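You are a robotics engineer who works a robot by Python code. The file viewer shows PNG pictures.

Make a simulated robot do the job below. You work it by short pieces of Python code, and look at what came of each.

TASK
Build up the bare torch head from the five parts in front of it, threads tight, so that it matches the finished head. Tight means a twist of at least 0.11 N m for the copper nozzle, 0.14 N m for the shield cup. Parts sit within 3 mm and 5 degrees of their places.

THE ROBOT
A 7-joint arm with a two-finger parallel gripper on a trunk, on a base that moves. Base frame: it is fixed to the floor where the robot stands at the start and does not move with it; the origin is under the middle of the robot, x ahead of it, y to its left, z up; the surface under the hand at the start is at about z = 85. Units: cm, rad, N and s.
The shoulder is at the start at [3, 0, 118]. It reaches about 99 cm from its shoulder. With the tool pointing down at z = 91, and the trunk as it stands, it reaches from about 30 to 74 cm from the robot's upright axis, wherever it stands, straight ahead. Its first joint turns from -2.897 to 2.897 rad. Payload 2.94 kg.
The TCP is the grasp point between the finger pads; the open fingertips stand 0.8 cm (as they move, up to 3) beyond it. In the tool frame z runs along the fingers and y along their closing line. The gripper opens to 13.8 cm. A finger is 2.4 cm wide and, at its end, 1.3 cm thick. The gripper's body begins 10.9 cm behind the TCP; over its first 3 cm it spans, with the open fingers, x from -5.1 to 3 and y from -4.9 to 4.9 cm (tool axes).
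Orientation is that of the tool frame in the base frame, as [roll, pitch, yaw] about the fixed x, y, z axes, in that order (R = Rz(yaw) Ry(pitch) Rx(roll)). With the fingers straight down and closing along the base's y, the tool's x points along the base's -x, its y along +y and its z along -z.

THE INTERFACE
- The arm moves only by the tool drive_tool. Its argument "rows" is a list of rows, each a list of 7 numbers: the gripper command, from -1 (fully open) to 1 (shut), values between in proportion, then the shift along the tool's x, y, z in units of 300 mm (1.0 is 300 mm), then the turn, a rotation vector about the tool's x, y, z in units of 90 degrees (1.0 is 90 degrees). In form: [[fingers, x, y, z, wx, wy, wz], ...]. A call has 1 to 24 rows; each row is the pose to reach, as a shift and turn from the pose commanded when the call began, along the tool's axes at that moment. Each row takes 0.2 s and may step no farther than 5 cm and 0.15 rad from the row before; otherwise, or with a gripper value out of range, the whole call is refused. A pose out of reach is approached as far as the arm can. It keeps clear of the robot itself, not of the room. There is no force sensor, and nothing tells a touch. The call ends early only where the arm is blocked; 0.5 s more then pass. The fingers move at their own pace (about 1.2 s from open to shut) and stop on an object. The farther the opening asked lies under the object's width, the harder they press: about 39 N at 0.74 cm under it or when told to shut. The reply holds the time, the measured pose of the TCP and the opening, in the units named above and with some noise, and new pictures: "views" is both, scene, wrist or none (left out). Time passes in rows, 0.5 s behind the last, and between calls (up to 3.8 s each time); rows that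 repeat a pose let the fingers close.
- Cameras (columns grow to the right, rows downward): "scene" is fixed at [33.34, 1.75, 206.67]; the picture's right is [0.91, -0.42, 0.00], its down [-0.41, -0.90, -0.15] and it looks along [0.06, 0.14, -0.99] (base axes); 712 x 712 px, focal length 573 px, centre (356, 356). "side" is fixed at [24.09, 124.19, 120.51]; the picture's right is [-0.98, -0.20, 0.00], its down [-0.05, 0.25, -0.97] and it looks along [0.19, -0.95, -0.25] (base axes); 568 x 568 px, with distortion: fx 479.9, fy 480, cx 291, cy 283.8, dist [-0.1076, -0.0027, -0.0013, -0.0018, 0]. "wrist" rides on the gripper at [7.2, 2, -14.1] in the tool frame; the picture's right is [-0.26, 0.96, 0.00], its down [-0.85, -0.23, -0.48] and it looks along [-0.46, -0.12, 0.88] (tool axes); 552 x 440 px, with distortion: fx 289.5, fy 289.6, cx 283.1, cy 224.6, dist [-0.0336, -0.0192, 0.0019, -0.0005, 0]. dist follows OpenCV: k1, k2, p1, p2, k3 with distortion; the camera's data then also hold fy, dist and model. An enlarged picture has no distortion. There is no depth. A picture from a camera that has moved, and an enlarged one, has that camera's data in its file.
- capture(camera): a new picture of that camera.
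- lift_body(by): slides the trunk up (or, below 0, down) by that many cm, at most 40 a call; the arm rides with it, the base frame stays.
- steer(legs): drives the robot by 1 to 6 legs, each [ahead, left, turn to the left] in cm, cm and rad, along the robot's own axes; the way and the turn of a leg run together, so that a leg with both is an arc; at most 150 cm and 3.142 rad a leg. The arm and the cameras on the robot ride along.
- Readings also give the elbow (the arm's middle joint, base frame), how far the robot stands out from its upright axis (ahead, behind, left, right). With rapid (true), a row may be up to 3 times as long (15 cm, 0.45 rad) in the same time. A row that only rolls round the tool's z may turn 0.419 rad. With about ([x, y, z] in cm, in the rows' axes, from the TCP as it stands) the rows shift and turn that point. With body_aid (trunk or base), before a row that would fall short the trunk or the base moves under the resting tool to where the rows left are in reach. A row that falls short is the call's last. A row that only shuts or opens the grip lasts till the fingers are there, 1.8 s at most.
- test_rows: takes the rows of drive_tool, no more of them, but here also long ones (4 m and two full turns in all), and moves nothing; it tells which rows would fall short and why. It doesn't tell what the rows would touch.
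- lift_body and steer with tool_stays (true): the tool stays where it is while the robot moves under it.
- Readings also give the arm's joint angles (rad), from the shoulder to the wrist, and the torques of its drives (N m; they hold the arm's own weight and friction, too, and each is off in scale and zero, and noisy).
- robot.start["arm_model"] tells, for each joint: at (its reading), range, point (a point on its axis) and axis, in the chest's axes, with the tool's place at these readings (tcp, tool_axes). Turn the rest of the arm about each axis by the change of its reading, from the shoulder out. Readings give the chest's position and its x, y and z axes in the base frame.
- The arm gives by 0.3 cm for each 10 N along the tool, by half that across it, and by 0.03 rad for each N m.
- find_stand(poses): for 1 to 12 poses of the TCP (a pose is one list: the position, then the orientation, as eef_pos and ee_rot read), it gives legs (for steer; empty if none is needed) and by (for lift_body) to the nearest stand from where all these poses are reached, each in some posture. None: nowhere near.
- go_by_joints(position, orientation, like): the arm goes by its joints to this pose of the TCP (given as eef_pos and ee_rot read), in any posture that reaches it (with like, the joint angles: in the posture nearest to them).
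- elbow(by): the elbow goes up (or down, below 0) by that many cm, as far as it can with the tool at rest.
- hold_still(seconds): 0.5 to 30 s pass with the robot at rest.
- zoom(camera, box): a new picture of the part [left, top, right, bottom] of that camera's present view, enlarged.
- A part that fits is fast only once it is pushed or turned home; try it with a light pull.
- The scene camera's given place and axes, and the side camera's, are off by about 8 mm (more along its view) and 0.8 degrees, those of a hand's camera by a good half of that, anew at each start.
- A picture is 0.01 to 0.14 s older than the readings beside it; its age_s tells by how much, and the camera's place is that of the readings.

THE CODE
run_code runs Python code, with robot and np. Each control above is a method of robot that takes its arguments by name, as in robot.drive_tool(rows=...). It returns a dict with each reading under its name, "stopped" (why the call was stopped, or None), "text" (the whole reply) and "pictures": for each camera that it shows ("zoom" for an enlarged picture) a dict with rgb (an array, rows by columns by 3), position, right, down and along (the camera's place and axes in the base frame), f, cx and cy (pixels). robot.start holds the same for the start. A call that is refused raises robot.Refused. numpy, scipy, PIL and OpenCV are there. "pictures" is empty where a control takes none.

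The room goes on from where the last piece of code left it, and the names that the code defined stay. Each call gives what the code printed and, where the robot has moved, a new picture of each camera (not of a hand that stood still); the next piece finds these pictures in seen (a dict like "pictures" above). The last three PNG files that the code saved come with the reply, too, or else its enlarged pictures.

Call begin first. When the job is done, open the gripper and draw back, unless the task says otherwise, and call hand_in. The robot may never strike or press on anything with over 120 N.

Request:
begin()

```text
The code runs in /workdir/runs/start0.
clock: 0.0
eef_pos: [50.94, 2.31, 121.22]
ee_rot: [-3.141, 0.0, -3.141]
gripper_width: 13.81
joint angles: [-0.18, 0.274, -0.168, 1.491, 0.045, 1.382, 0.01]
joint torques: [0.51, -19.7, 0.27, -8.42, 0.02, -0.11, -0.03]
elbow: [15.91, 1.76, 151.52]
trunk travel left (down, up): [-40.0, 5.4]
robot x, y, heading: [0.2, 0.34, -0.002]
stands out: [56.0, 28.3, 28.3, 28.3]
chest position: [-0.02, 0.0, 118.08]
chest axes: [[1.0, 0.0, 0.0], [0.0, 1.0, 0.0], [0.0, 0.0, 1.0]]
at 0 s; pictures: scene, wrist, side
```

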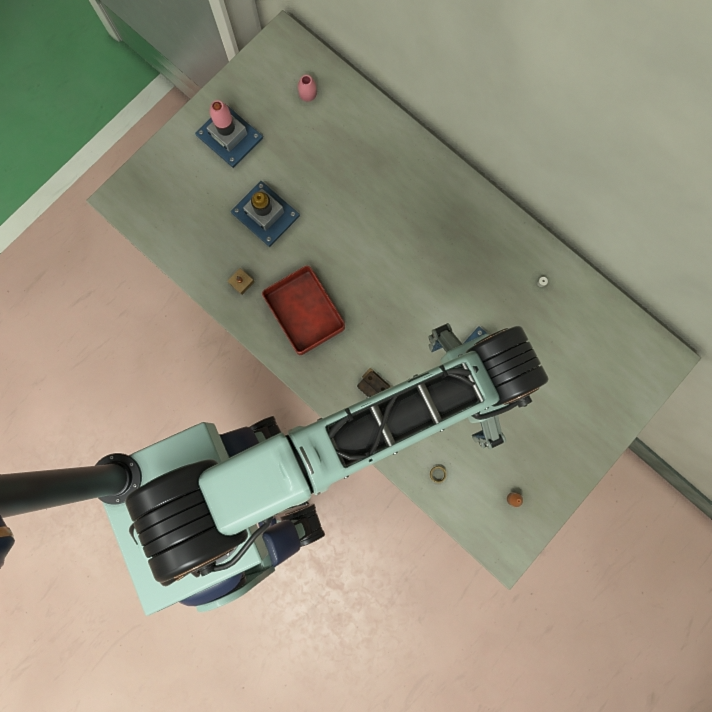

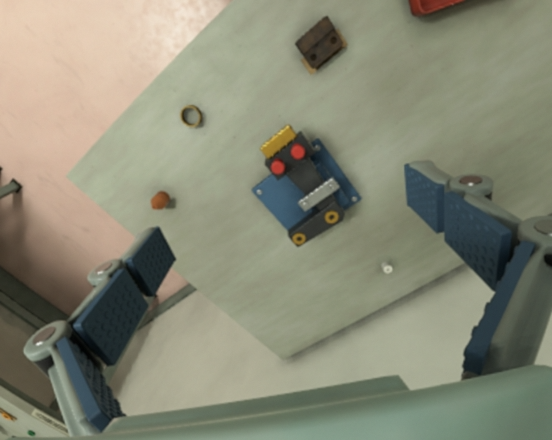

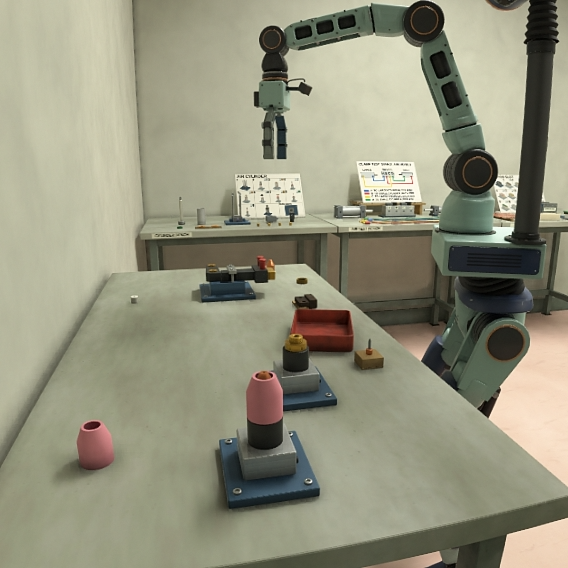

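```python
from PIL import Image
import json
print(robot.start.keys())
print(robot.start['arm_model'])
for k,v in robot.start['pictures'].items():
    print(k,{a:b for a,b in v.items() if a!='rgb'})
r=robot.zoom(camera='scene',box=[180,60,360,300])
r=robot.zoom(camera='side',box=[190,310,400,520])
r=robot.zoom(camera='scene',box=[340,250,580,530])
```

```text
dict_keys(['stopped', 'text', 'clock', 'eef_pos', 'ee_rot', 'gripper_width', 'joint angles', 'joint torques', 'elbow', 'trunk travel left (down, up)', 'robot x, y, heading', 'stands out', 'chest position', 'chest axes', 'pictures', 'arm_model'])
{'at': [-0.17977, 0.27332, -0.16703, 1.48981, 0.04573, 1.3823, 0.01047], 'range': [[-2.86234, 2.86234], [-1.46608, 2.05949], [-2.56563, 2.56563], [0.03491, 2.56563], [-2.86234, 2.86234], [-2.00713, 2.00713], [-3.00197, 3.00197]], 'point': [[3.0, 0.0, -14.0], [3.0, 0.0, 0.0], [5.87, 0.52, 10.4], [15.86, 1.76, 33.75], [27.5, 2.03, 35.01], [50.87, 2.27, 30.55], [50.87, 2.27, 23.55]], 'axis': [[0.0, 0.0, -1.0], [-0.1789, 0.9839, 0.0], [0.2655, 0.0483, 0.9629], [-0.0188, 0.9988, -0.0449], [0.9822, 0.0101, -0.1873], [-0.0103, 0.9999, 0.0], [0.0001, 0.0, -1.0]], 'slides': [False, False, False, False, False, False, False], 'tcp': [50.88, 2.27, 3.35], 'tool_axes': [[-1.0, 0.0002, -0.0001], [0.0002, 1.0, 0.0], [0.0001, 0.0, -1.0]]}
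scene {'position': array([ 33.34,   1.75, 206.67]), 'right': array([ 0.9094, -0.4158,  0.    ]), 'down': array([-0.4112, -0.8993, -0.1493]), 'along': array([ 0.0621,  0.1357, -0.9888]), 'f': 573.3, 'cx': 356.0, 'cy': 356.0, 'age_s': 0.094}
wrist {'position': array([ 43.47,   4.3 , 135.47]), 'right': array([ 0.2613,  0.9652, -0.0016]), 'down': array([ 0.8499, -0.2293,  0.4745]), 'along': array([ 0.4576, -0.1253, -0.8803]), 'f': 289.5, 'cx': 283.1, 'cy': 224.6, 'fy': 289.6, 'dist': array([-0.0336, -0.0192,  0.0019, -0.0005,  0.    ]), 'model': 'radial', 'age_s': 0.076}
side {'position': array([ 24.09, 124.19, 120.51]), 'right': array([-0.9808, -0.1952,  0.    ]), 'down': array([-0.0494,  0.2481, -0.9675]), 'along': array([ 0.1889, -0.9489, -0.253 ]), 'f': 479.9, 'cx': 291.0, 'cy': 283.8, 'fy': 480.0, 'dist': array([-0.1076, -0.0027, -0.0013, -0.0018,  0.    ]), 'model': 'radial', 'age_s': 0.069}
at 0 s; pictures: 002_zoom.png, 003_zoom.png, 004_zoom.png
```

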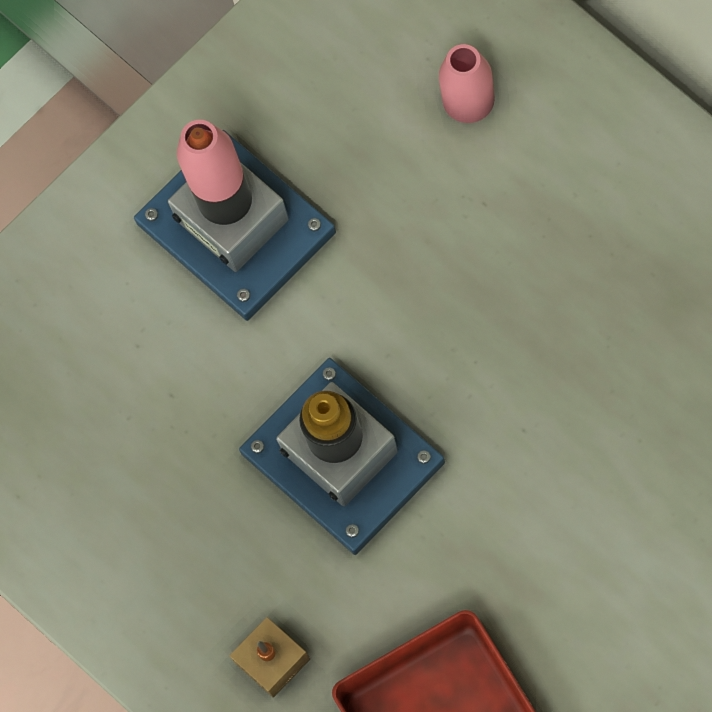

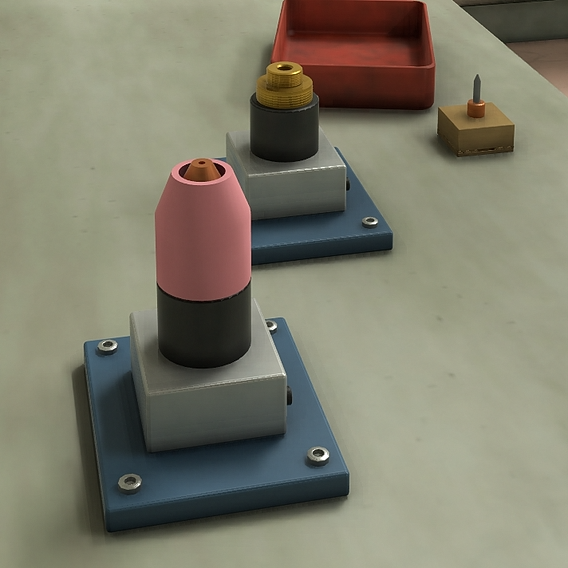

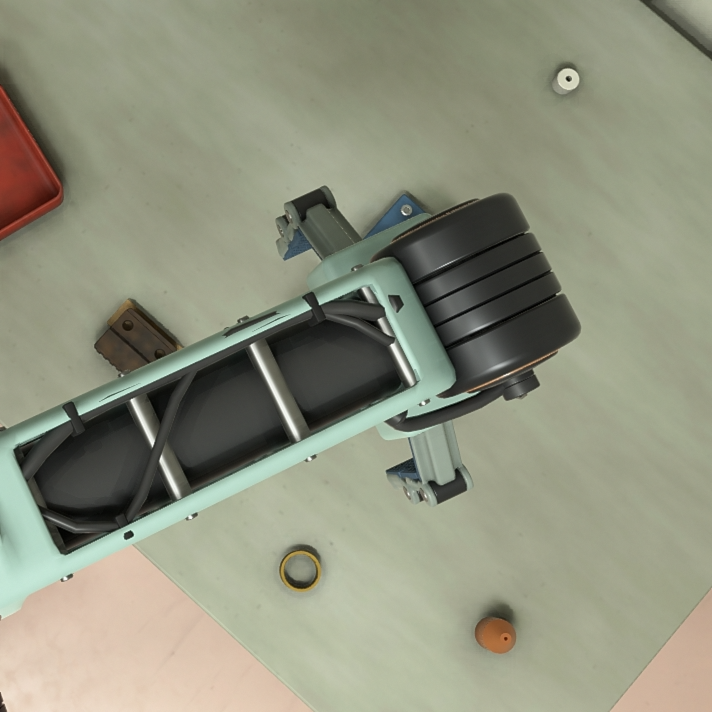

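```python
r=robot.zoom(camera='wrist',box=[120,0,420,300])
r=robot.zoom(camera='side',box=[180,230,340,330])
r=robot.zoom(camera='side',box=[260,310,400,410])
```

```text
at 0 s; pictures: 005_zoom.png, 006_zoom.png, 007_zoom.png
```

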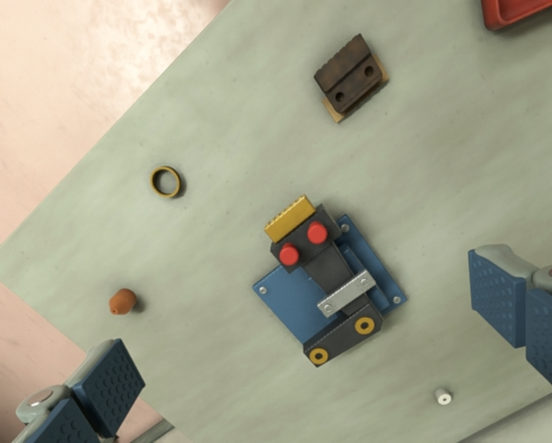

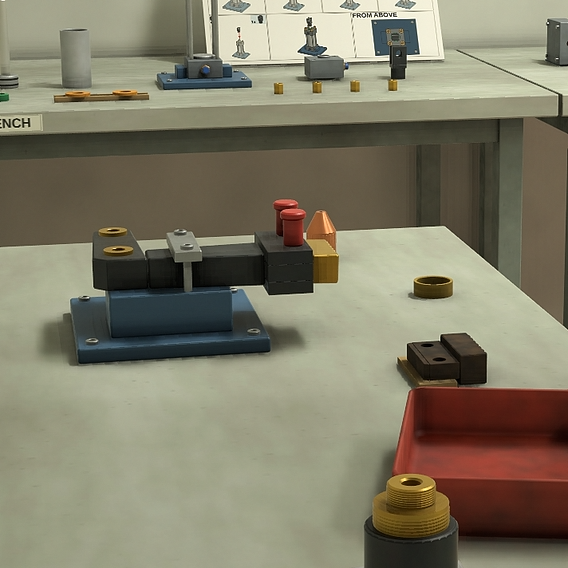

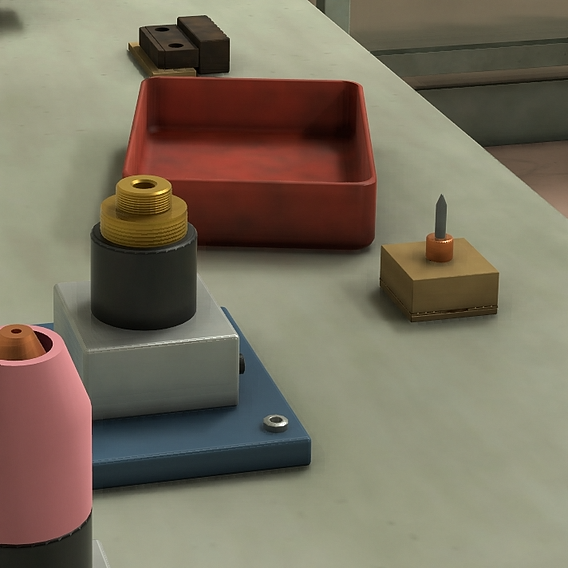

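```python
import cv2
from scipy.spatial.transform import Rotation as Rot
np.set_printoptions(precision=3,suppress=True,linewidth=150)
def ray(p,u,v):
    if 'dist' in p and p['dist'] is not None:
        K=np.array([[p['f'],0,p['cx']],[0,p.get('fy',p['f']),p['cy']],[0,0,1]])
        x,y=cv2.undistortPoints(np.array([[[u,v]]],float),K,np.array(p['dist']))[0,0]
    else:
        x=(u-p['cx'])/p['f'];y=(v-p['cy'])/p.get('fy',p['f'])
    d=x*np.array(p['right'])+y*np.array(p['down'])+np.array(p['along'])
    return np.array(p['position']),d/np.linalg.norm(d)
def onz(p,u,v,z):
    o,d=ray(p,u,v);return o+d*(z-o[2])/d[2]
def proj(p,P):
    q=np.array(P,float)-p['position']
    c=np.stack([q@p['right'],q@p['down'],q@p['along']],-1)
    K=np.array([[p['f'],0,p['cx']],[0,p.get('fy',p['f']),p['cy']],[0,0,1]])
    d=np.array(p['dist']) if p.get('dist') is not None else np.zeros(5)
    return cv2.projectPoints(c.reshape(-1,3),np.zeros(3),np.zeros(3),K,d)[0].reshape(c.shape[:-1]+(2,))
def tri(rays):
    A=np.zeros((3,3));b=np.zeros(3)
    for o,d in rays:
        M=np.eye(3)-np.outer(d,d);A+=M;b+=M@o
    P=np.linalg.solve(A,b)
    return P,[np.linalg.norm(np.cross(P-o,d)) for o,d in rays]
S=robot.start['pictures']
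sc,sd,wr=S['scene'],S['side'],S['wrist']
print('bare top',tri([ray(sc,261.9,197.5),ray(sd,295.5,335.5)]))
print('fin top',tri([ray(sc,217,105),ray(sd,264.5,373)]))
print('cup top',tri([ray(sc,306,80),ray(sd,92,425)]))
print('elec',tri([ray(sc,239,278),ray(sd,369,339)]))
print('white',tri([ray(sc,543.5,281),ray(sd,134,297),ray(wr,388,269)]))
print('ring',tri([ray(sc,437.5,473),ray(sd,302,279),ray(wr,191,116)]))
print('nozzle',tri([ray(sc,516,500),ray(sd,270.5,258),ray(wr,154,207)]))
for uv in [(88,201),(285,10),(699,354),(512,589)]: print(onz(sc,*uv,85))
r=robot.zoom(camera='scene',box=[180,80,280,180])
r=robot.zoom(camera='side',box=[40,395,140,495])
r=robot.zoom(camera='side',box=[90,255,180,345])
```

```text
bare top (array([36.757, 55.628, 93.979]), [np.float64(0.26654381649879255), np.float64(0.2665438164988006)])
fin top (array([36.246, 76.496, 97.298]), [np.float64(0.3518813445470063), np.float64(0.3518813445469966)])
cup top (array([56.981, 79.428, 89.473]), [np.float64(0.5838346893711465), np.float64(0.5838346893711387)])
elec (array([25.602, 43.241, 89.517]), [np.float64(0.4324855352544991), np.float64(0.4324855352544948)])
white (array([85.824, 16.45 , 85.73 ]), [np.float64(0.8396681089037183), np.float64(1.0821674957987577), np.float64(0.3988972610928763)])
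ring (array([ 46.533, -11.272,  86.155]), [np.float64(0.6099217912005414), np.float64(1.1951410406912857), np.float64(0.9259713035488024)])
nozzle (array([ 58.437, -22.196,  89.753]), [np.float64(0.9500466422483553), np.float64(1.436896664049446), np.float64(0.977325406688002)])
[ 1.032 75.285 85.   ]
[ 60.098 100.574  85.   ]
[108.146 -11.784  85.   ]
[ 49.853 -38.008  85.   ]
at 0 s; pictures: 008_zoom.png, 009_zoom.png, 010_zoom.png
```

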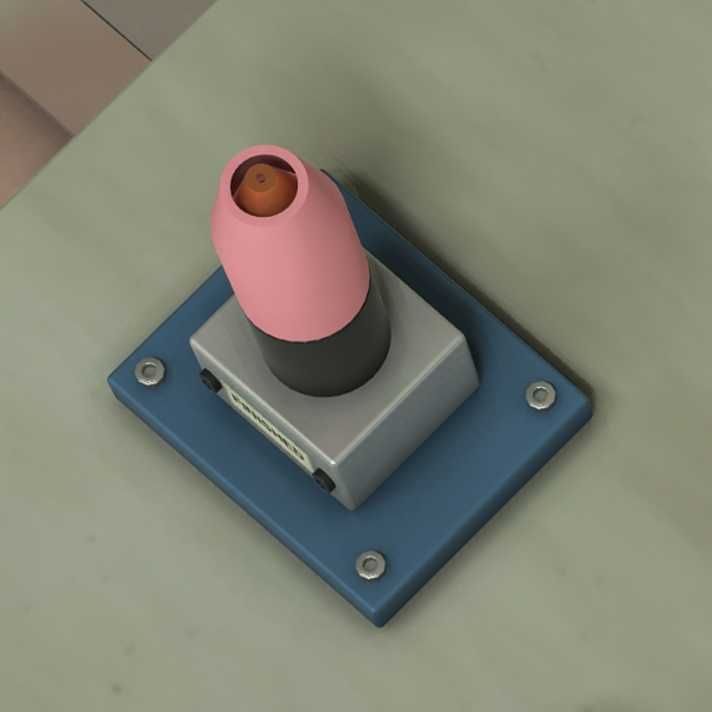

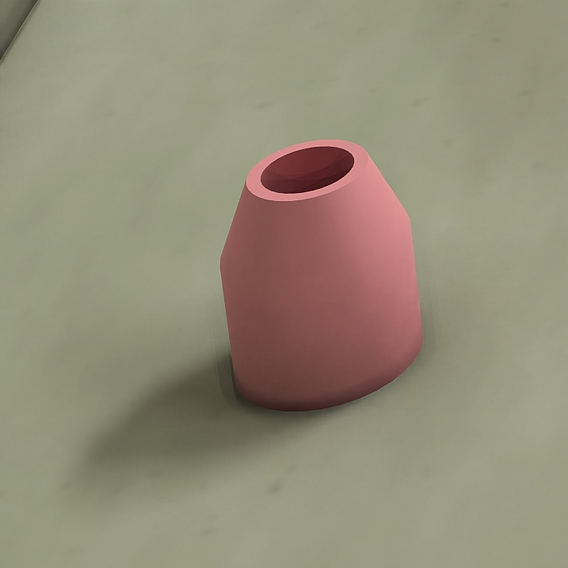

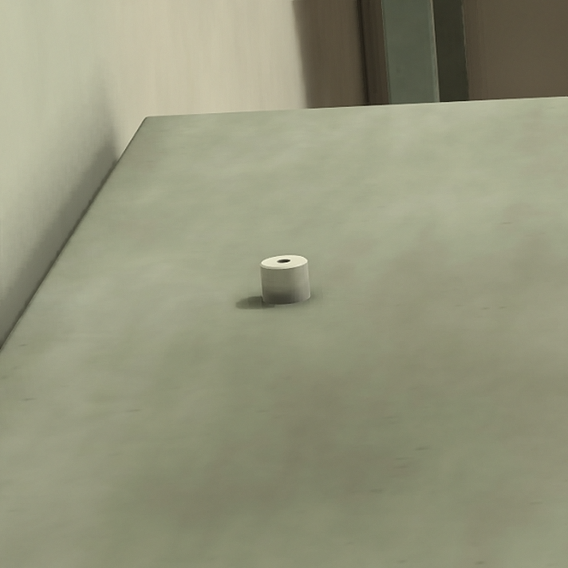

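```python
rs=[robot.hold_still(seconds=0.5) for i in range(6)]
print(rs[0]['text'])
for r in rs: print(r['eef_pos'],r['ee_rot'],r['gripper_width'],r['joint angles'],r['joint torques'],r['robot x, y, heading'],r['chest position'])
dn=[np.pi,0,np.pi+0.41]
for name,ps in {'white':[[85.8,16.5,86]],'cup':[[57,79.4,87]],'cup+head':[[57,79.4,87],[36.8,55.6,95]],'white+head':[[85.8,16.5,86],[36.8,55.6,95]],'noz+head':[[58.4,-22,87],[36.8,55.6,95]]}.items():
    try:
        r=robot.find_stand(poses=[p+dn for p in ps]);print(name,r['text'])
    except Exception as e: print(name,e)
```

```text
clock: 0.5
eef_pos: [50.95, 2.32, 121.22]
ee_rot: [-3.141, 0.0, -3.141]
gripper_width: 13.81
joint angles: [-0.18, 0.274, -0.168, 1.491, 0.045, 1.382, 0.01]
joint torques: [0.66, -19.68, 0.17, -8.02, 0.08, -0.1, -0.03]
elbow: [15.91, 1.76, 151.52]
trunk travel left (down, up): [-40.0, 5.4]
robot x, y, heading: [0.2, 0.34, -0.002]
stands out: [56.0, 28.3, 28.3, 28.3]
chest position: [-0.02, 0.0, 118.08]
chest axes: [[1.0, 0.0, 0.0], [0.0, 1.0, 0.0], [0.0, 0.0, 1.0]]
[50.95, 2.32, 121.22] [-3.141, 0.0, -3.141] 13.81 [-0.18, 0.274, -0.168, 1.491, 0.045, 1.382, 0.01] [0.66, -19.68, 0.17, -8.02, 0.08, -0.1, -0.03] [0.2, 0.34, -0.002] [-0.02, 0.0, 118.08]
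[50.94, 2.32, 121.22] [-3.141, 0.0, -3.141] 13.81 [-0.18, 0.274, -0.168, 1.491, 0.045, 1.382, 0.01] [0.05, -20.06, 0.24, -8.01, 0.09, -0.13, -0.07] [0.2, 0.34, -0.002] [-0.02, 0.0, 118.08]
[50.94, 2.32, 121.22] [-3.141, 0.0, -3.141] 13.81 [-0.18, 0.274, -0.168, 1.491, 0.045, 1.382, 0.01] [0.17, -19.93, 0.31, -8.25, 0.07, -0.1, -0.04] [0.2, 0.34, -0.002] [-0.02, 0.0, 118.08]
[50.94, 2.31, 121.22] [-3.141, 0.0, -3.141] 13.81 [-0.18, 0.274, -0.168, 1.491, 0.045, 1.382, 0.01] [-0.09, -20.09, 0.2, -8.56, 0.06, -0.12, -0.06] [0.2, 0.34, -0.002] [-0.02, 0.0, 118.08]
[50.94, 2.32, 121.22] [-3.141, 0.0, -3.141] 13.81 [-0.18, 0.274, -0.168, 1.491, 0.045, 1.382, 0.01] [0.36, -19.85, 0.18, -8.12, 0.09, -0.06, -0.11] [0.2, 0.34, -0.002] [-0.02, 0.0, 118.08]
[50.94, 2.32, 121.22] [-3.141, 0.0, -3.141] 13.81 [-0.18, 0.274, -0.168, 1.491, 0.045, 1.382, 0.01] [0.21, -20.1, 0.25, -7.97, 0.09, -0.17, -0.01] [0.2, 0.34, -0.002] [-0.02, 0.0, 118.08]
white legs: [[37.5, 0.0, 0.0], [0.0, 0.0, 0.524]]
by: -30.0
cup legs: [[22.5, 37.5, 0.0], [0.0, 0.0, 1.047]]
by: -30.0
cup+head legs: [[15.0, 37.5, 0.0], [0.0, 0.0, 0.262]]
by: -30.0
white+head legs: [[30.0, 7.5, 0.0], [0.0, 0.0, 0.262]]
by: -30.0
noz+head legs: [[7.5, 7.5, 0.0]]
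by: 0.0
at 3 s; pictures: scene, wrist, side
```

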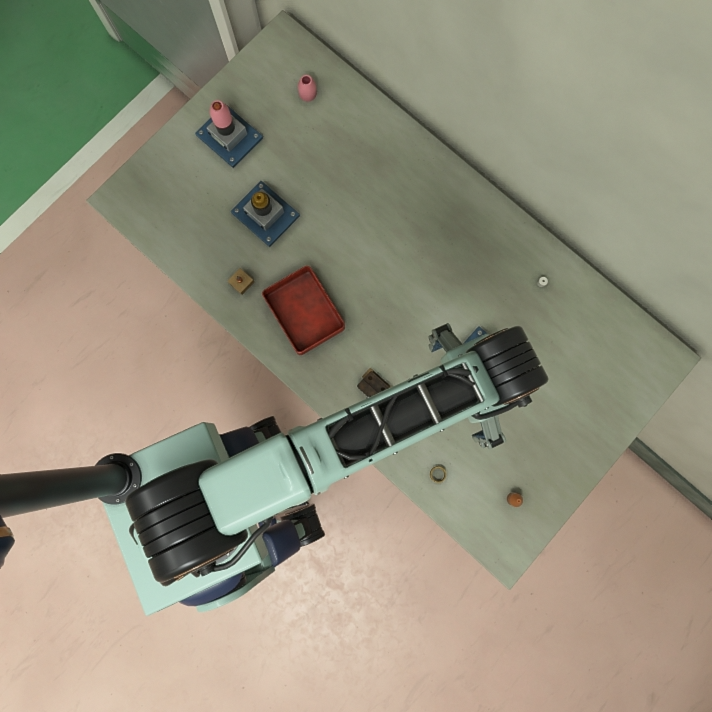

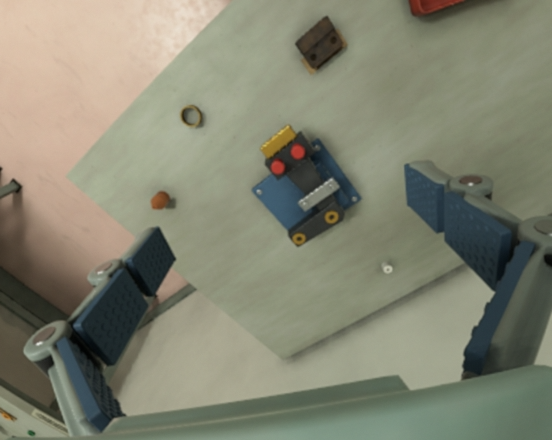

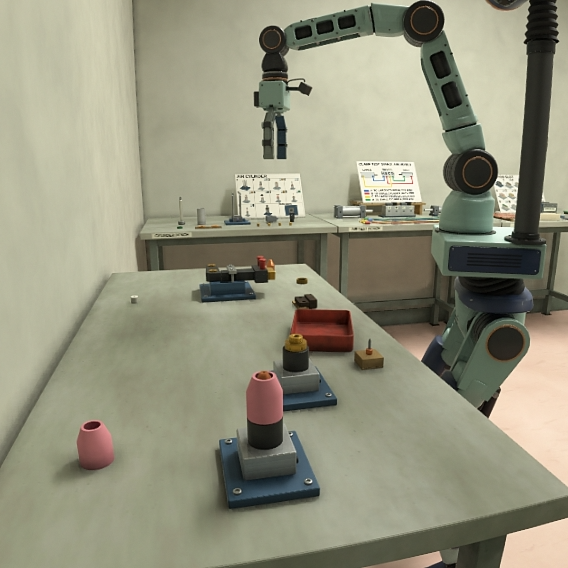

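```python
import pickle,os
G=dict(g=-1.0,last=rs[-1])
def Rm(rpy): return Rot.from_euler('xyz',rpy).as_matrix()
def meas(r=None):
    r=r or G['last']; return np.array(r['eef_pos'],float),Rm(r['ee_rot'])
G['p'],G['R']=meas()
def Rdown(yaw,tilt=0.0):
    # yaw: heading of the tool's -x (camera sits on the opposite side); tilt>0 leans the fingers toward that heading
    return Rot.from_euler('z',yaw).as_matrix()@Rot.from_euler('y',-tilt).as_matrix()@np.diag([-1.,1,-1])
def gw(w): return float(np.clip(1-2*w/13.8,-1,1))
def send(poses,gs,views=None,**kw):
    p0,R0=G['p'],G['R'];rows=[]
    for (p,R),g in zip(poses,gs):
        rows.append([float(g)]+list(map(float,R0.T@(p-p0)/30))+list(map(float,Rot.from_matrix(R0.T@R).as_rotvec()/(np.pi/2))))
    a=dict(rows=rows,**kw)
    if views: a['views']=views
    r=robot.drive_tool(**a)
    G['last']=r;G['g']=gs[-1]
    if r['stopped']:
        print('STOPPED',r['stopped']);print(r['text']);G['p'],G['R']=meas(r);raise RuntimeError('stopped')
    G['p'],G['R']=poses[-1][0].copy(),poses[-1][1].copy()
    return r
def move(p=None,R=None,g=None,step=2.5,astep=0.1,hold=1):
    p=G['p'].copy() if p is None else np.array(p,float);R=G['R'].copy() if R is None else R;g=G['g'] if g is None else g
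    p0,R0=G['p'].copy(),G['R'].copy();rv=Rot.from_matrix(R0.T@R).as_rotvec()
    n=int(max(1,np.ceil(np.linalg.norm(p-p0)/step),np.ceil(np.linalg.norm(rv)/astep)))
    P=[(p0+(p-p0)*k/n,R0@Rot.from_rotvec(rv*k/n).as_matrix()) for k in range(1,n+1)]
    P+= [P[-1]]*hold
    for i in range(0,len(P),24): r=send(P[i:i+24],[g]*len(P[i:i+24]))
    return r
def err():
    p,R=meas();return p-G['p'],Rot.from_matrix(R@G['R'].T).as_rotvec()
def st():
    r=G['last'];e=err()
    print('t',r['clock'],'pos',r['eef_pos'],'rot',r['ee_rot'],'w',r['gripper_width'],'\n  err',e[0],e[1],'\n  q',r['joint angles'],'tau',r['joint torques'],'base',r['robot x, y, heading'],'trunk',r['trunk travel left (down, up)'])
def test(p,R):
    p0,R0=G['p'],G['R']
    row=[G['g']]+list(R0.T@(np.array(p)-p0)/30)+list(Rot.from_matrix(R0.T@R).as_rotvec()/(np.pi/2))
    return robot.test_rows(rows=[[float(x) for x in row]])['text']
print(test([34,51,115],Rdown(1.0)))
move([45,25,120],Rdown(0.5));st()
move([33,50,115],Rdown(1.0));st()
```

```text
every row is in reach
t 5.6 pos [44.9, 24.91, 120.11] rot [-3.139, -0.002, -2.643] w 13.81 
  err [-0.1  -0.09  0.11] [-0.003  0.001 -0.001] 
  q [-0.483, 0.302, 0.07, 1.482, -0.023, 1.36, 0.054] tau [0.57, -21.02, 0.71, -7.87, 0.15, -0.18, -0.07] base [0.2, 0.34, -0.002] trunk [-40.0, 5.4]
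t 8.5 pos [32.97, 49.94, 115.23] rot [3.14, 0.0, -2.143] w 13.81 
  err [-0.03 -0.06  0.23] [ 0.001  0.001 -0.001] 
  q [-0.874, 0.614, 0.265, 1.161, -0.152, 1.386, 0.124] tau [0.73, -26.61, 1.88, -7.74, 0.18, -0.16, -0.13] base [0.2, 0.34, -0.002] trunk [-40.0, 5.4]
at 8 s; pictures: scene, wrist, side
```

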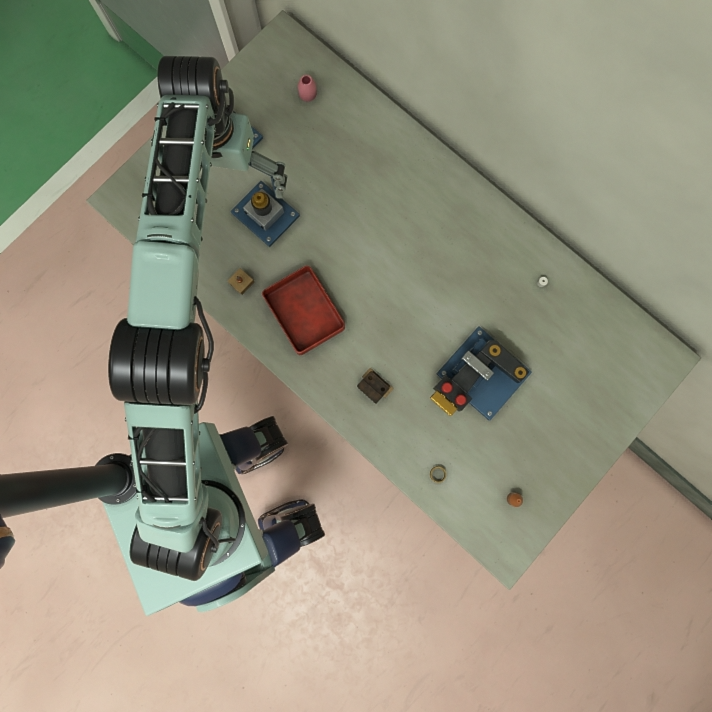

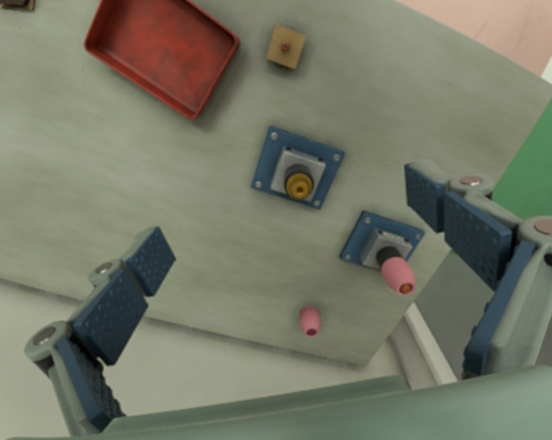

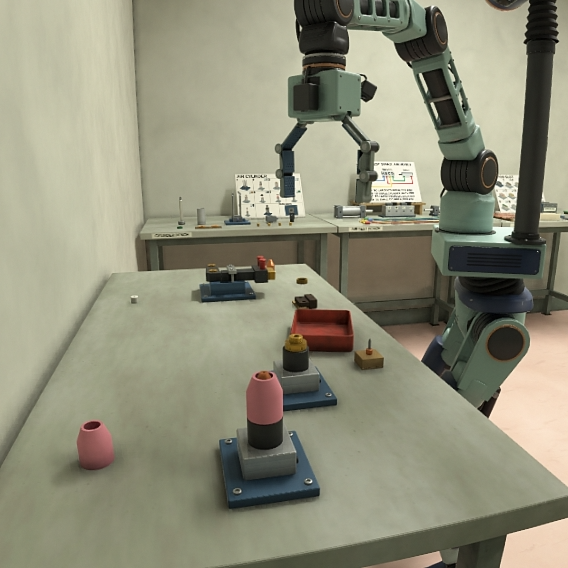

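```python
def zoomat(cam,P,half,base=None):
    base=base or robot.capture(camera=cam)['pictures'][cam]
    u,v=proj(base,np.array(P,float));H,W=base['rgb'].shape[:2]
    hx=half;hy=half*H/W
    u=np.clip(u,hx,W-hx);v=np.clip(v,hy,H-hy)
    r=robot.zoom(camera=cam,box=[float(u-hx),float(v-hy),float(u+hx),float(v+hy)])
    z=r['pictures']['zoom'];z['r']=r;z['cam']=cam
    return z
move([35,52,106],Rdown(1.0),g=gw(8),hold=3);st()
b=robot.capture(camera='wrist');print(b['text']);b=b['pictures']['wrist']
z1=zoomat('wrist',[36.8,55.6,93],46,b);print({k:v for k,v in z1.items() if k not in('rgb','r')});print(z1['r']['text'])
z2=zoomat('wrist',[36.3,76.5,95],60,b)
z3=zoomat('wrist',[36.8,55.6,89],100,b)
```

```text
t 9.9 pos [34.98, 51.95, 106.09] rot [3.14, -0.002, -2.143] w 7.99 
  err [-0.02 -0.05  0.09] [-0.001  0.002 -0.001] 
  q [-0.88, 0.761, 0.25, 1.168, -0.176, 1.234, 0.122] tau [0.31, -29.36, 1.67, -7.47, 0.12, -0.15, -0.06] base [0.2, 0.34, -0.002] trunk [-40.0, 5.4]
taken
{'position': array([ 29.4 ,  47.05, 120.31]), 'right': array([-0.668,  0.744,  0.003]), 'down': array([0.656, 0.587, 0.474]), 'along': array([ 0.35 ,  0.319, -0.881]), 'f': 1728.9, 'cx': 197.8, 'cy': 402.5, 'age_s': 0.094, 'cam': 'wrist'}
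5.97 times; it has an f, cx and cy of its own
at 10 s; pictures: scene, wrist, side, 029_zoom.png, 030_zoom.png, 031_zoom.png
```

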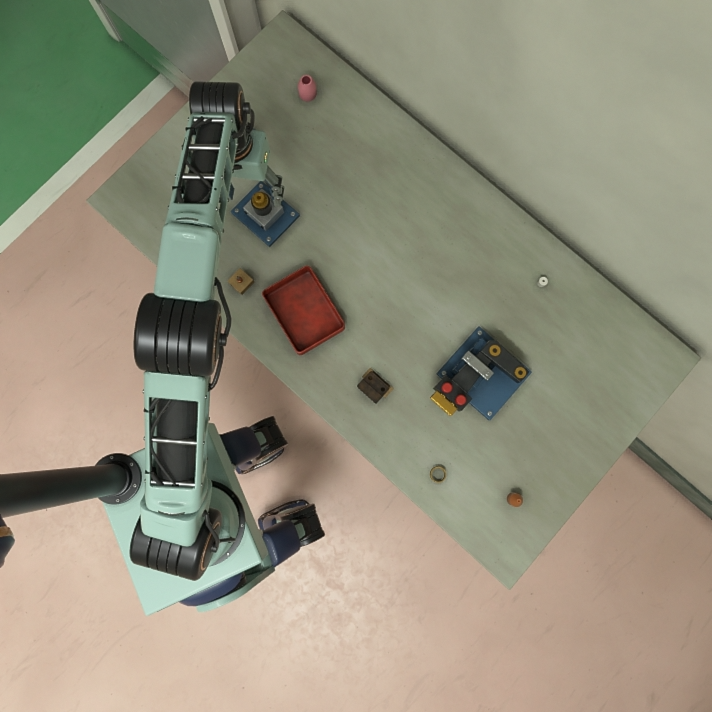

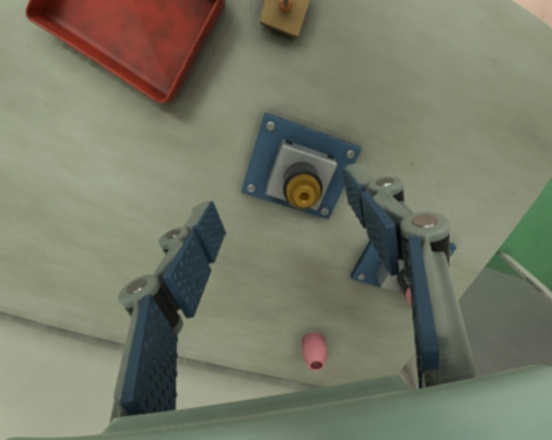

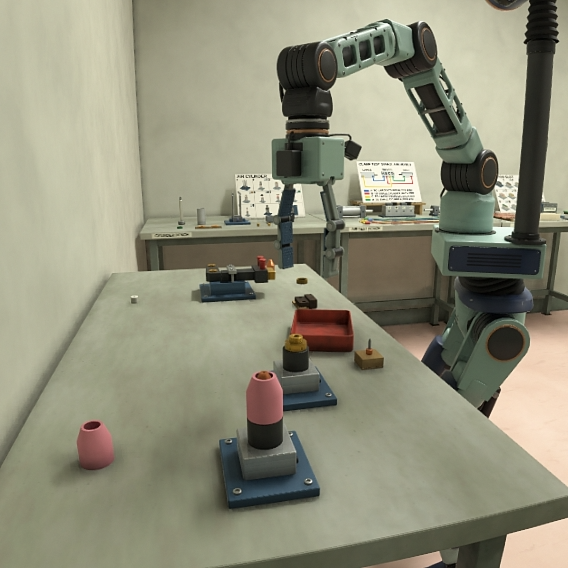

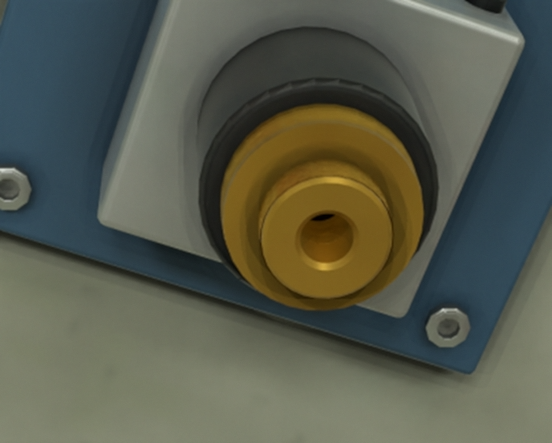

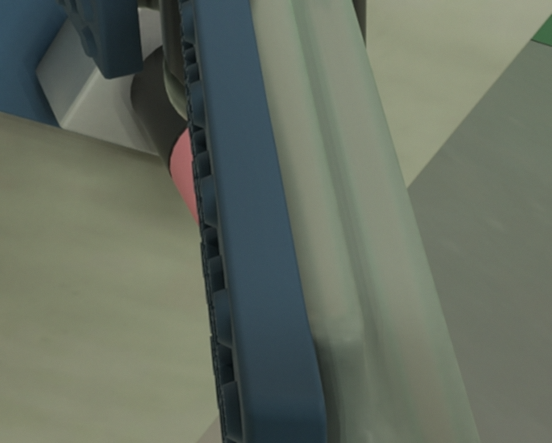

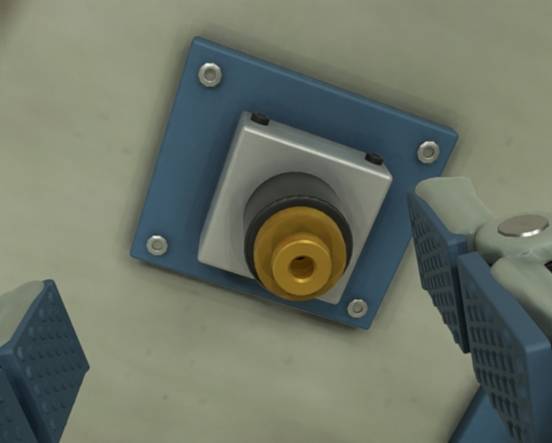

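```python
CAL=[]
def snap(cam,P,half):
    z=zoomat(cam,P,half)
    r=robot.hold_still(seconds=0.5);G['last']=r
    z['tp'],z['tR']=meas(r);z['q']=r['joint angles'];z['w']=r['gripper_width'];z.pop('r')
    return z
H0=np.array([36.8,55.6,88])
move([35,52,108],g=-1)
views=[([35,52,106],1.0,0),([33,48,112],1.0,0),([38,54,106],0.0,0),([37,57,107],-0.9,0),([38,53,106],1.9,0),([40,54,107],2.8,0),([33,50,107],1.0,0.35),([31,46,107],1.0,-0.0),([38,50,107],1.6,0.3),([31,54,107],0.2,0.3),([36,50,103],1.0,0.0)]
for p,y,t in views:
    tx=test(p,Rdown(y,t))
    if 'every row' not in tx: print(p,y,t,tx);continue
    move(p,Rdown(y,t),hold=3)
    CAL.append(snap('wrist',H0,105));print(G['last']['joint angles'],err())
def sheet(ims,name,cols=4,s=0.6):
    ims=[cv2.resize(i,None,fx=s,fy=s,interpolation=cv2.INTER_AREA) for i in ims]
    h=max(i.shape[0] for i in ims);w=max(i.shape[1] for i in ims)
    rows=(len(ims)+cols-1)//cols
    out=np.zeros((rows*h,cols*w,3),np.uint8)
    for k,i in enumerate(ims): out[k//cols*h:k//cols*h+i.shape[0],k%cols*w:k%cols*w+i.shape[1]]=i
    Image.fromarray(out).save(name)
sheet([c['rgb'] for c in CAL],'cal.png')
```

```text
[-0.88, 0.759, 0.25, 1.171, -0.176, 1.234, 0.122] (array([-0.03, -0.08,  0.18]), array([-0.001,  0.002, -0.001]))
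[-0.841, 0.578, 0.267, 1.309, -0.147, 1.274, 0.112] (array([-0.08, -0.08,  0.14]), array([-0.001,  0.002, -0.001]))
[-0.97, 0.859, 0.051, 0.969, -0.037, 1.312, 1.011] (array([ 0.01, -0.05,  0.21]), array([0.005, 0.003, 0.004]))
[-1.073, 0.948, -0.112, 0.778, 0.093, 1.419, 1.894] (array([ 0.08, -0.11,  0.26]), array([0.001, 0.   , 0.   ]))
[-0.794, 0.857, 0.396, 1.026, -0.309, 1.307, -0.752] (array([-0.05,  0.07,  0.15]), array([ 0.001, -0.004, -0.005]))
[-0.745, 0.955, 0.55, 0.857, -0.443, 1.422, -1.637] (array([ 0.03, -0.14,  0.25]), array([ 0.001,  0.004, -0.005]))
[-0.881, 0.435, 0.197, 1.733, -0.164, 0.637, 0.164] (array([ 0.01, -0.06,  0.17]), array([-0.001,  0.001, -0.005]))
[-0.871, 0.532, 0.215, 1.525, -0.122, 1.091, 0.115] (array([-0.18, -0.1 ,  0.23]), array([ 0.005, -0.002, -0.002]))
[-0.581, 0.6, 0.428, 1.494, -0.065, 0.857, -0.649] (array([-0.08, -0.11,  0.16]), array([-0.001, -0.002, -0.002]))
[-1.281, 0.604, -0.115, 1.436, -0.227, 0.949, 1.11] (array([ 0.04, -0.11,  0.13]), array([0.001, 0.   , 0.   ]))
[-0.883, 0.747, 0.176, 1.274, -0.133, 1.131, 0.07] (array([ 0.03, -0.02,  0.1 ]), array([-0.   , -0.002, -0.   ]))
at 47 s; pictures: scene, wrist, side, cal.png
```

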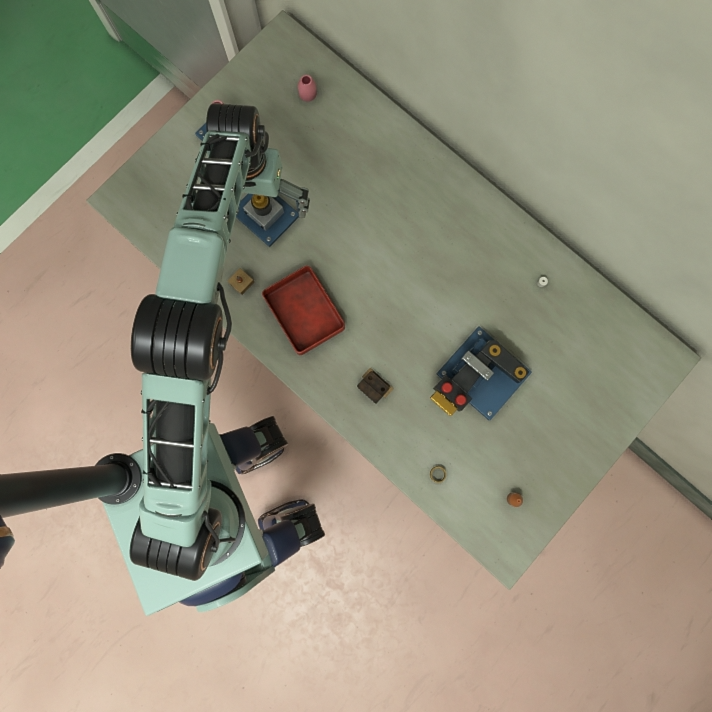

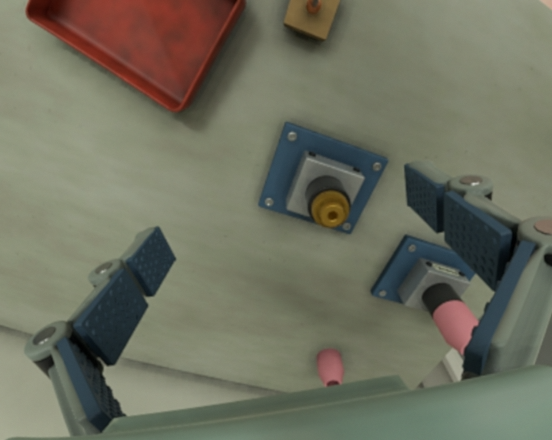

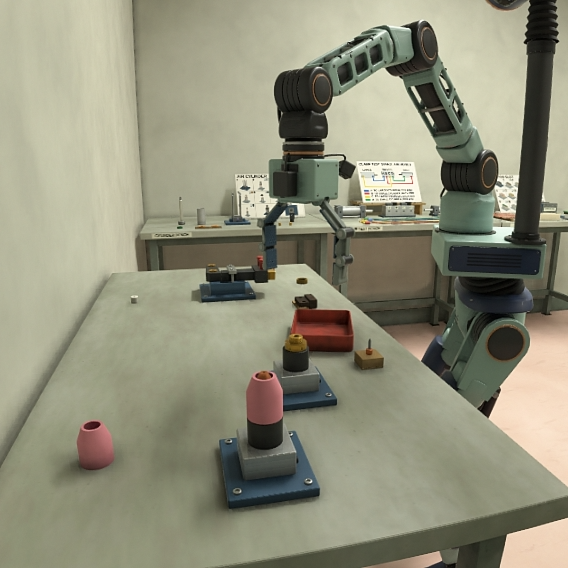

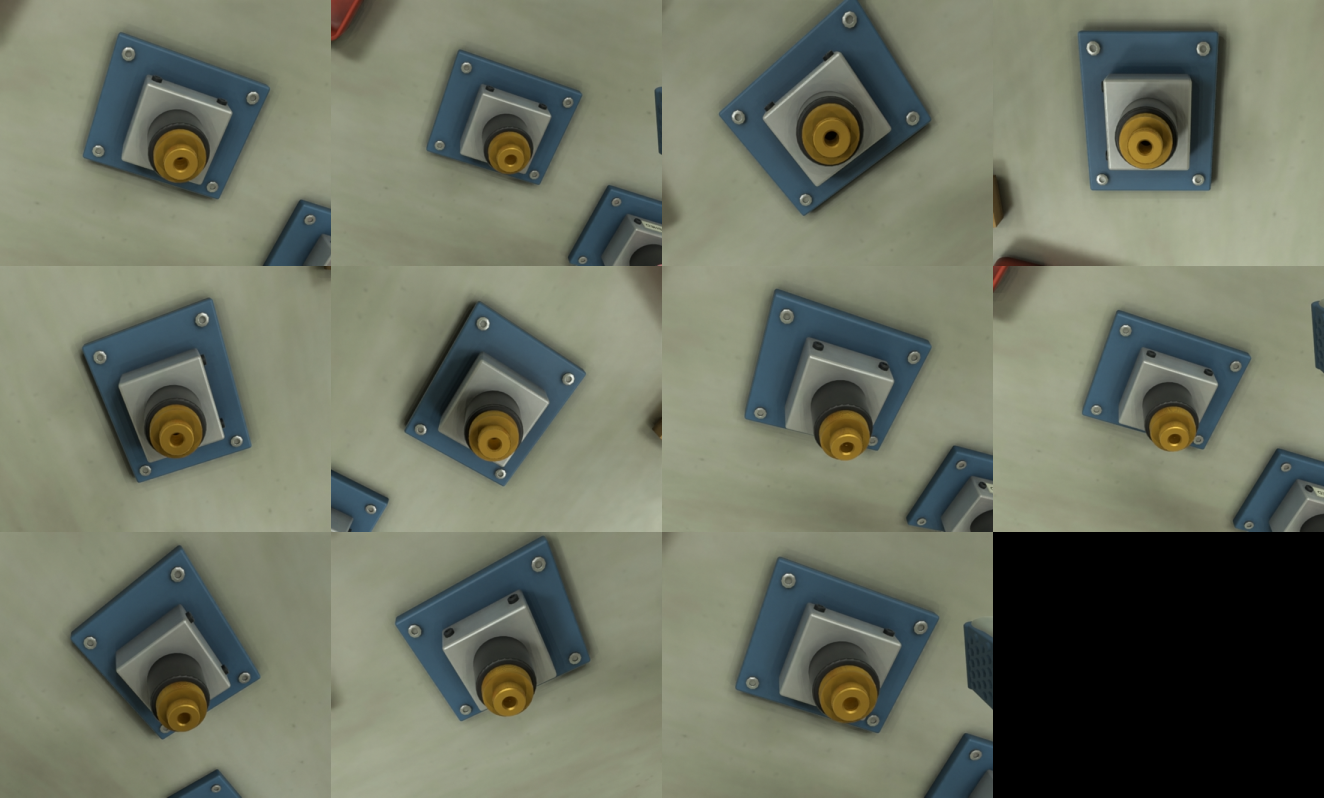

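```python
from scipy import ndimage as ndi
from scipy.optimize import least_squares
def screws(z):
    im=cv2.GaussianBlur(z['rgb'].astype(np.float32),(0,0),0.7)
    blue=(im[...,2]-im[...,0])/(im.sum(-1)+1)
    thr=0.5*np.median(blue[blue>0.1])
    nb=blue<thr
    lab,n=ndi.label(nb);out=[]
    for i in range(1,n+1):
        m=ndi.binary_fill_holes(lab==i);a=m.sum()
        if 100<a<900:
            ys,xs=np.nonzero(m)
            if xs.min()==0 or ys.min()==0 or xs.max()==im.shape[1]-1 or ys.max()==im.shape[0]-1: continue
            ev=np.linalg.eigvalsh(np.cov(xs,ys))
            if ev[0]/ev[1]>0.55 and a/(4*np.pi*np.sqrt(ev.prod()))>0.95 and im[m].mean()>70: out.append((xs.mean(),ys.mean(),a))
    return out
pts=[];obs=[]
for k,z in enumerate(CAL):
    for u,v,a in screws(z):
        P=onz(z,u,v,86.0)
        for j,Q in enumerate(pts):
            if np.linalg.norm(P-Q)<2.5: break
        else: pts.append(P);j=len(pts)-1
        obs.append((k,j,u,v))
print(np.array(pts),np.bincount([o[1] for o in obs]))
for z in CAL:
    Rc=np.stack([z['right'],z['down'],z['along']],1)
    print(z['tR'].T@(z['position']-z['tp']),Rot.from_matrix(z['tR'].T@Rc).as_rotvec(),z['f'],z['cx'],z['cy'])
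```

```text
[[34.517 49.904 86.   ]
 [30.61  59.124 86.   ]
 [41.895 53.029 86.   ]
 [37.967 62.264 86.   ]
 [34.467 70.994 86.   ]
 [41.672 73.964 86.   ]] [11 11 11  7  7  3]
[  7.18    2.077 -14.162] [-0.349 -0.453  1.796] 749.1 245.8 344.5
[  7.221   2.086 -14.062] [-0.349 -0.451  1.794] 750.0 222.3 304.4
[  7.435   1.971 -14.069] [-0.346 -0.457  1.793] 740.9 242.8 463.2
[  7.389   2.009 -13.931] [-0.345 -0.455  1.792] 745.7 291.9 405.6
[  7.364   1.974 -14.059] [-0.35  -0.455  1.791] 747.6 251.0 369.6
[  7.139   1.819 -13.938] [-0.344 -0.454  1.791] 748.1 262.9 357.5
[  7.19    2.033 -13.906] [-0.35  -0.452  1.794] 743.4 283.1 443.5
[  7.067   1.936 -13.924] [-0.348 -0.454  1.791] 752.5 212.3 218.7
[  7.166   1.954 -14.131] [-0.347 -0.451  1.793] 742.4 256.0 449.2
[  7.358   2.118 -13.996] [-0.346 -0.454  1.795] 743.4 266.2 436.4
[  7.167   1.995 -14.13 ] [-0.346 -0.453  1.795] 748.6 186.3 308.6
at 47 s; pictures: none, as the robot has not moved
```

```python
def rel(z,r):
    tp,tR=meas(r);Rc=np.stack([z['right'],z['down'],z['along']],1)
    return tR.T@(z['position']-tp),Rot.from_matrix(tR.T@Rc).as_rotvec()
for i in range(3):
    r=robot.hold_still(seconds=0.5);c=robot.capture(camera='wrist');z=c['pictures']['wrist']
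    print(r['eef_pos'],r['ee_rot'],z['position'],*rel(z,r))
print(c.keys())
for p in ([35,50,104],[35,50,104.2],[35,50,104.4],[35,50,104.0]):
    r=move(p,hold=1)
    for i in range(3):
        z=robot.capture(camera='wrist')['pictures']['wrist']
        print(r['clock'],r['eef_pos'],r['ee_rot'],r['joint angles'],z['position'],*rel(z,r))
        r=robot.hold_still(seconds=0.5)
```

```text
[36.03, 49.98, 103.1] [-3.14, 0.001, -2.142] [ 30.42  45.05 117.22] [  7.166   2.032 -14.13 ] [-0.346 -0.454  1.795]
[36.03, 49.98, 103.1] [-3.14, 0.001, -2.142] [ 30.42  45.05 117.22] [  7.166   2.032 -14.13 ] [-0.346 -0.454  1.795]
[36.03, 49.98, 103.1] [-3.14, 0.001, -2.142] [ 30.42  45.05 117.22] [  7.166   2.032 -14.13 ] [-0.346 -0.454  1.795]
dict_keys(['stopped', 'text', 'taken', 'pictures'])
49.5 [34.92, 49.99, 104.14] [-3.14, 0.001, -2.142] [-0.894, 0.719, 0.178, 1.293, -0.131, 1.14, 0.086] [ 29.41  45.08 118.18] [  7.095   1.958 -14.05 ] [-0.346 -0.455  1.793]
50.0 [34.92, 49.97, 104.14] [-3.14, 0.001, -2.142] [-0.894, 0.721, 0.178, 1.292, -0.131, 1.14, 0.084] [ 29.42  45.06 118.18] [  7.09   1.95 -14.05] [-0.346 -0.454  1.794]
50.5 [34.92, 49.98, 104.14] [-3.14, 0.001, -2.142] [-0.894, 0.721, 0.178, 1.292, -0.131, 1.14, 0.084] [ 29.43  45.06 118.18] [  7.093   1.936 -14.05 ] [-0.346 -0.455  1.794]
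51.6 [34.93, 49.92, 104.36] [-3.14, 0.001, -2.142] [-0.894, 0.717, 0.18, 1.29, -0.131, 1.145, 0.084] [ 29.38  44.98 118.48] [  7.142   1.976 -14.13 ] [-0.347 -0.453  1.794]
52.1 [34.94, 49.92, 104.36] [-3.14, 0.001, -2.142] [-0.894, 0.717, 0.18, 1.29, -0.131, 1.145, 0.084] [ 29.38  44.99 118.47] [  7.139   1.989 -14.12 ] [-0.347 -0.453  1.794]
52.6 [34.94, 49.92, 104.35] [-3.14, 0.001, -2.142] [-0.894, 0.717, 0.18, 1.29, -0.131, 1.145, 0.084] [ 29.38  44.98 118.47] [  7.148   1.984 -14.13 ] [-0.347 -0.453  1.794]
53.5 [34.98, 49.91, 104.55] [-3.14, 0.001, -2.142] [-0.894, 0.716, 0.18, 1.288, -0.131, 1.15, 0.084] [ 29.41  44.96 118.62] [  7.162   1.987 -14.08 ] [-0.347 -0.454  1.795]
54.0 [34.98, 49.91, 104.53] [-3.14, 0.001, -2.142] [-0.894, 0.716, 0.18, 1.288, -0.131, 1.15, 0.084] [ 29.41  44.97 118.61] [  7.153   1.993 -14.09 ] [-0.347 -0.454  1.795]
54.5 [34.98, 49.91, 104.53] [-3.14, 0.001, -2.142] [-0.894, 0.716, 0.18, 1.288, -0.131, 1.15, 0.084] [ 29.41  44.97 118.61] [  7.153   1.993 -14.09 ] [-0.347 -0.453  1.795]
55.5 [35.07, 50.01, 104.13] [-3.14, -0.001, -2.142] [-0.894, 0.721, 0.18, 1.292, -0.131, 1.141, 0.086] [ 29.33  44.98 118.31] [  7.349   2.087 -14.176] [-0.348 -0.453  1.794]
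56.0 [35.06, 50.0, 104.17] [-3.14, 0.001, -2.142] [-0.894, 0.719, 0.18, 1.292, -0.131, 1.141, 0.086] [ 29.32  44.97 118.34] [  7.321   2.087 -14.181] [-0.346 -0.452  1.794]
56.5 [35.06, 50.0, 104.17] [-3.14, 0.001, -2.142] [-0.894, 0.719, 0.18, 1.292, -0.131, 1.141, 0.086] [ 29.32  44.97 118.34] [  7.321   2.087 -14.181] [-0.347 -0.452  1.794]
at 57 s; pictures: scene, wrist, side
```

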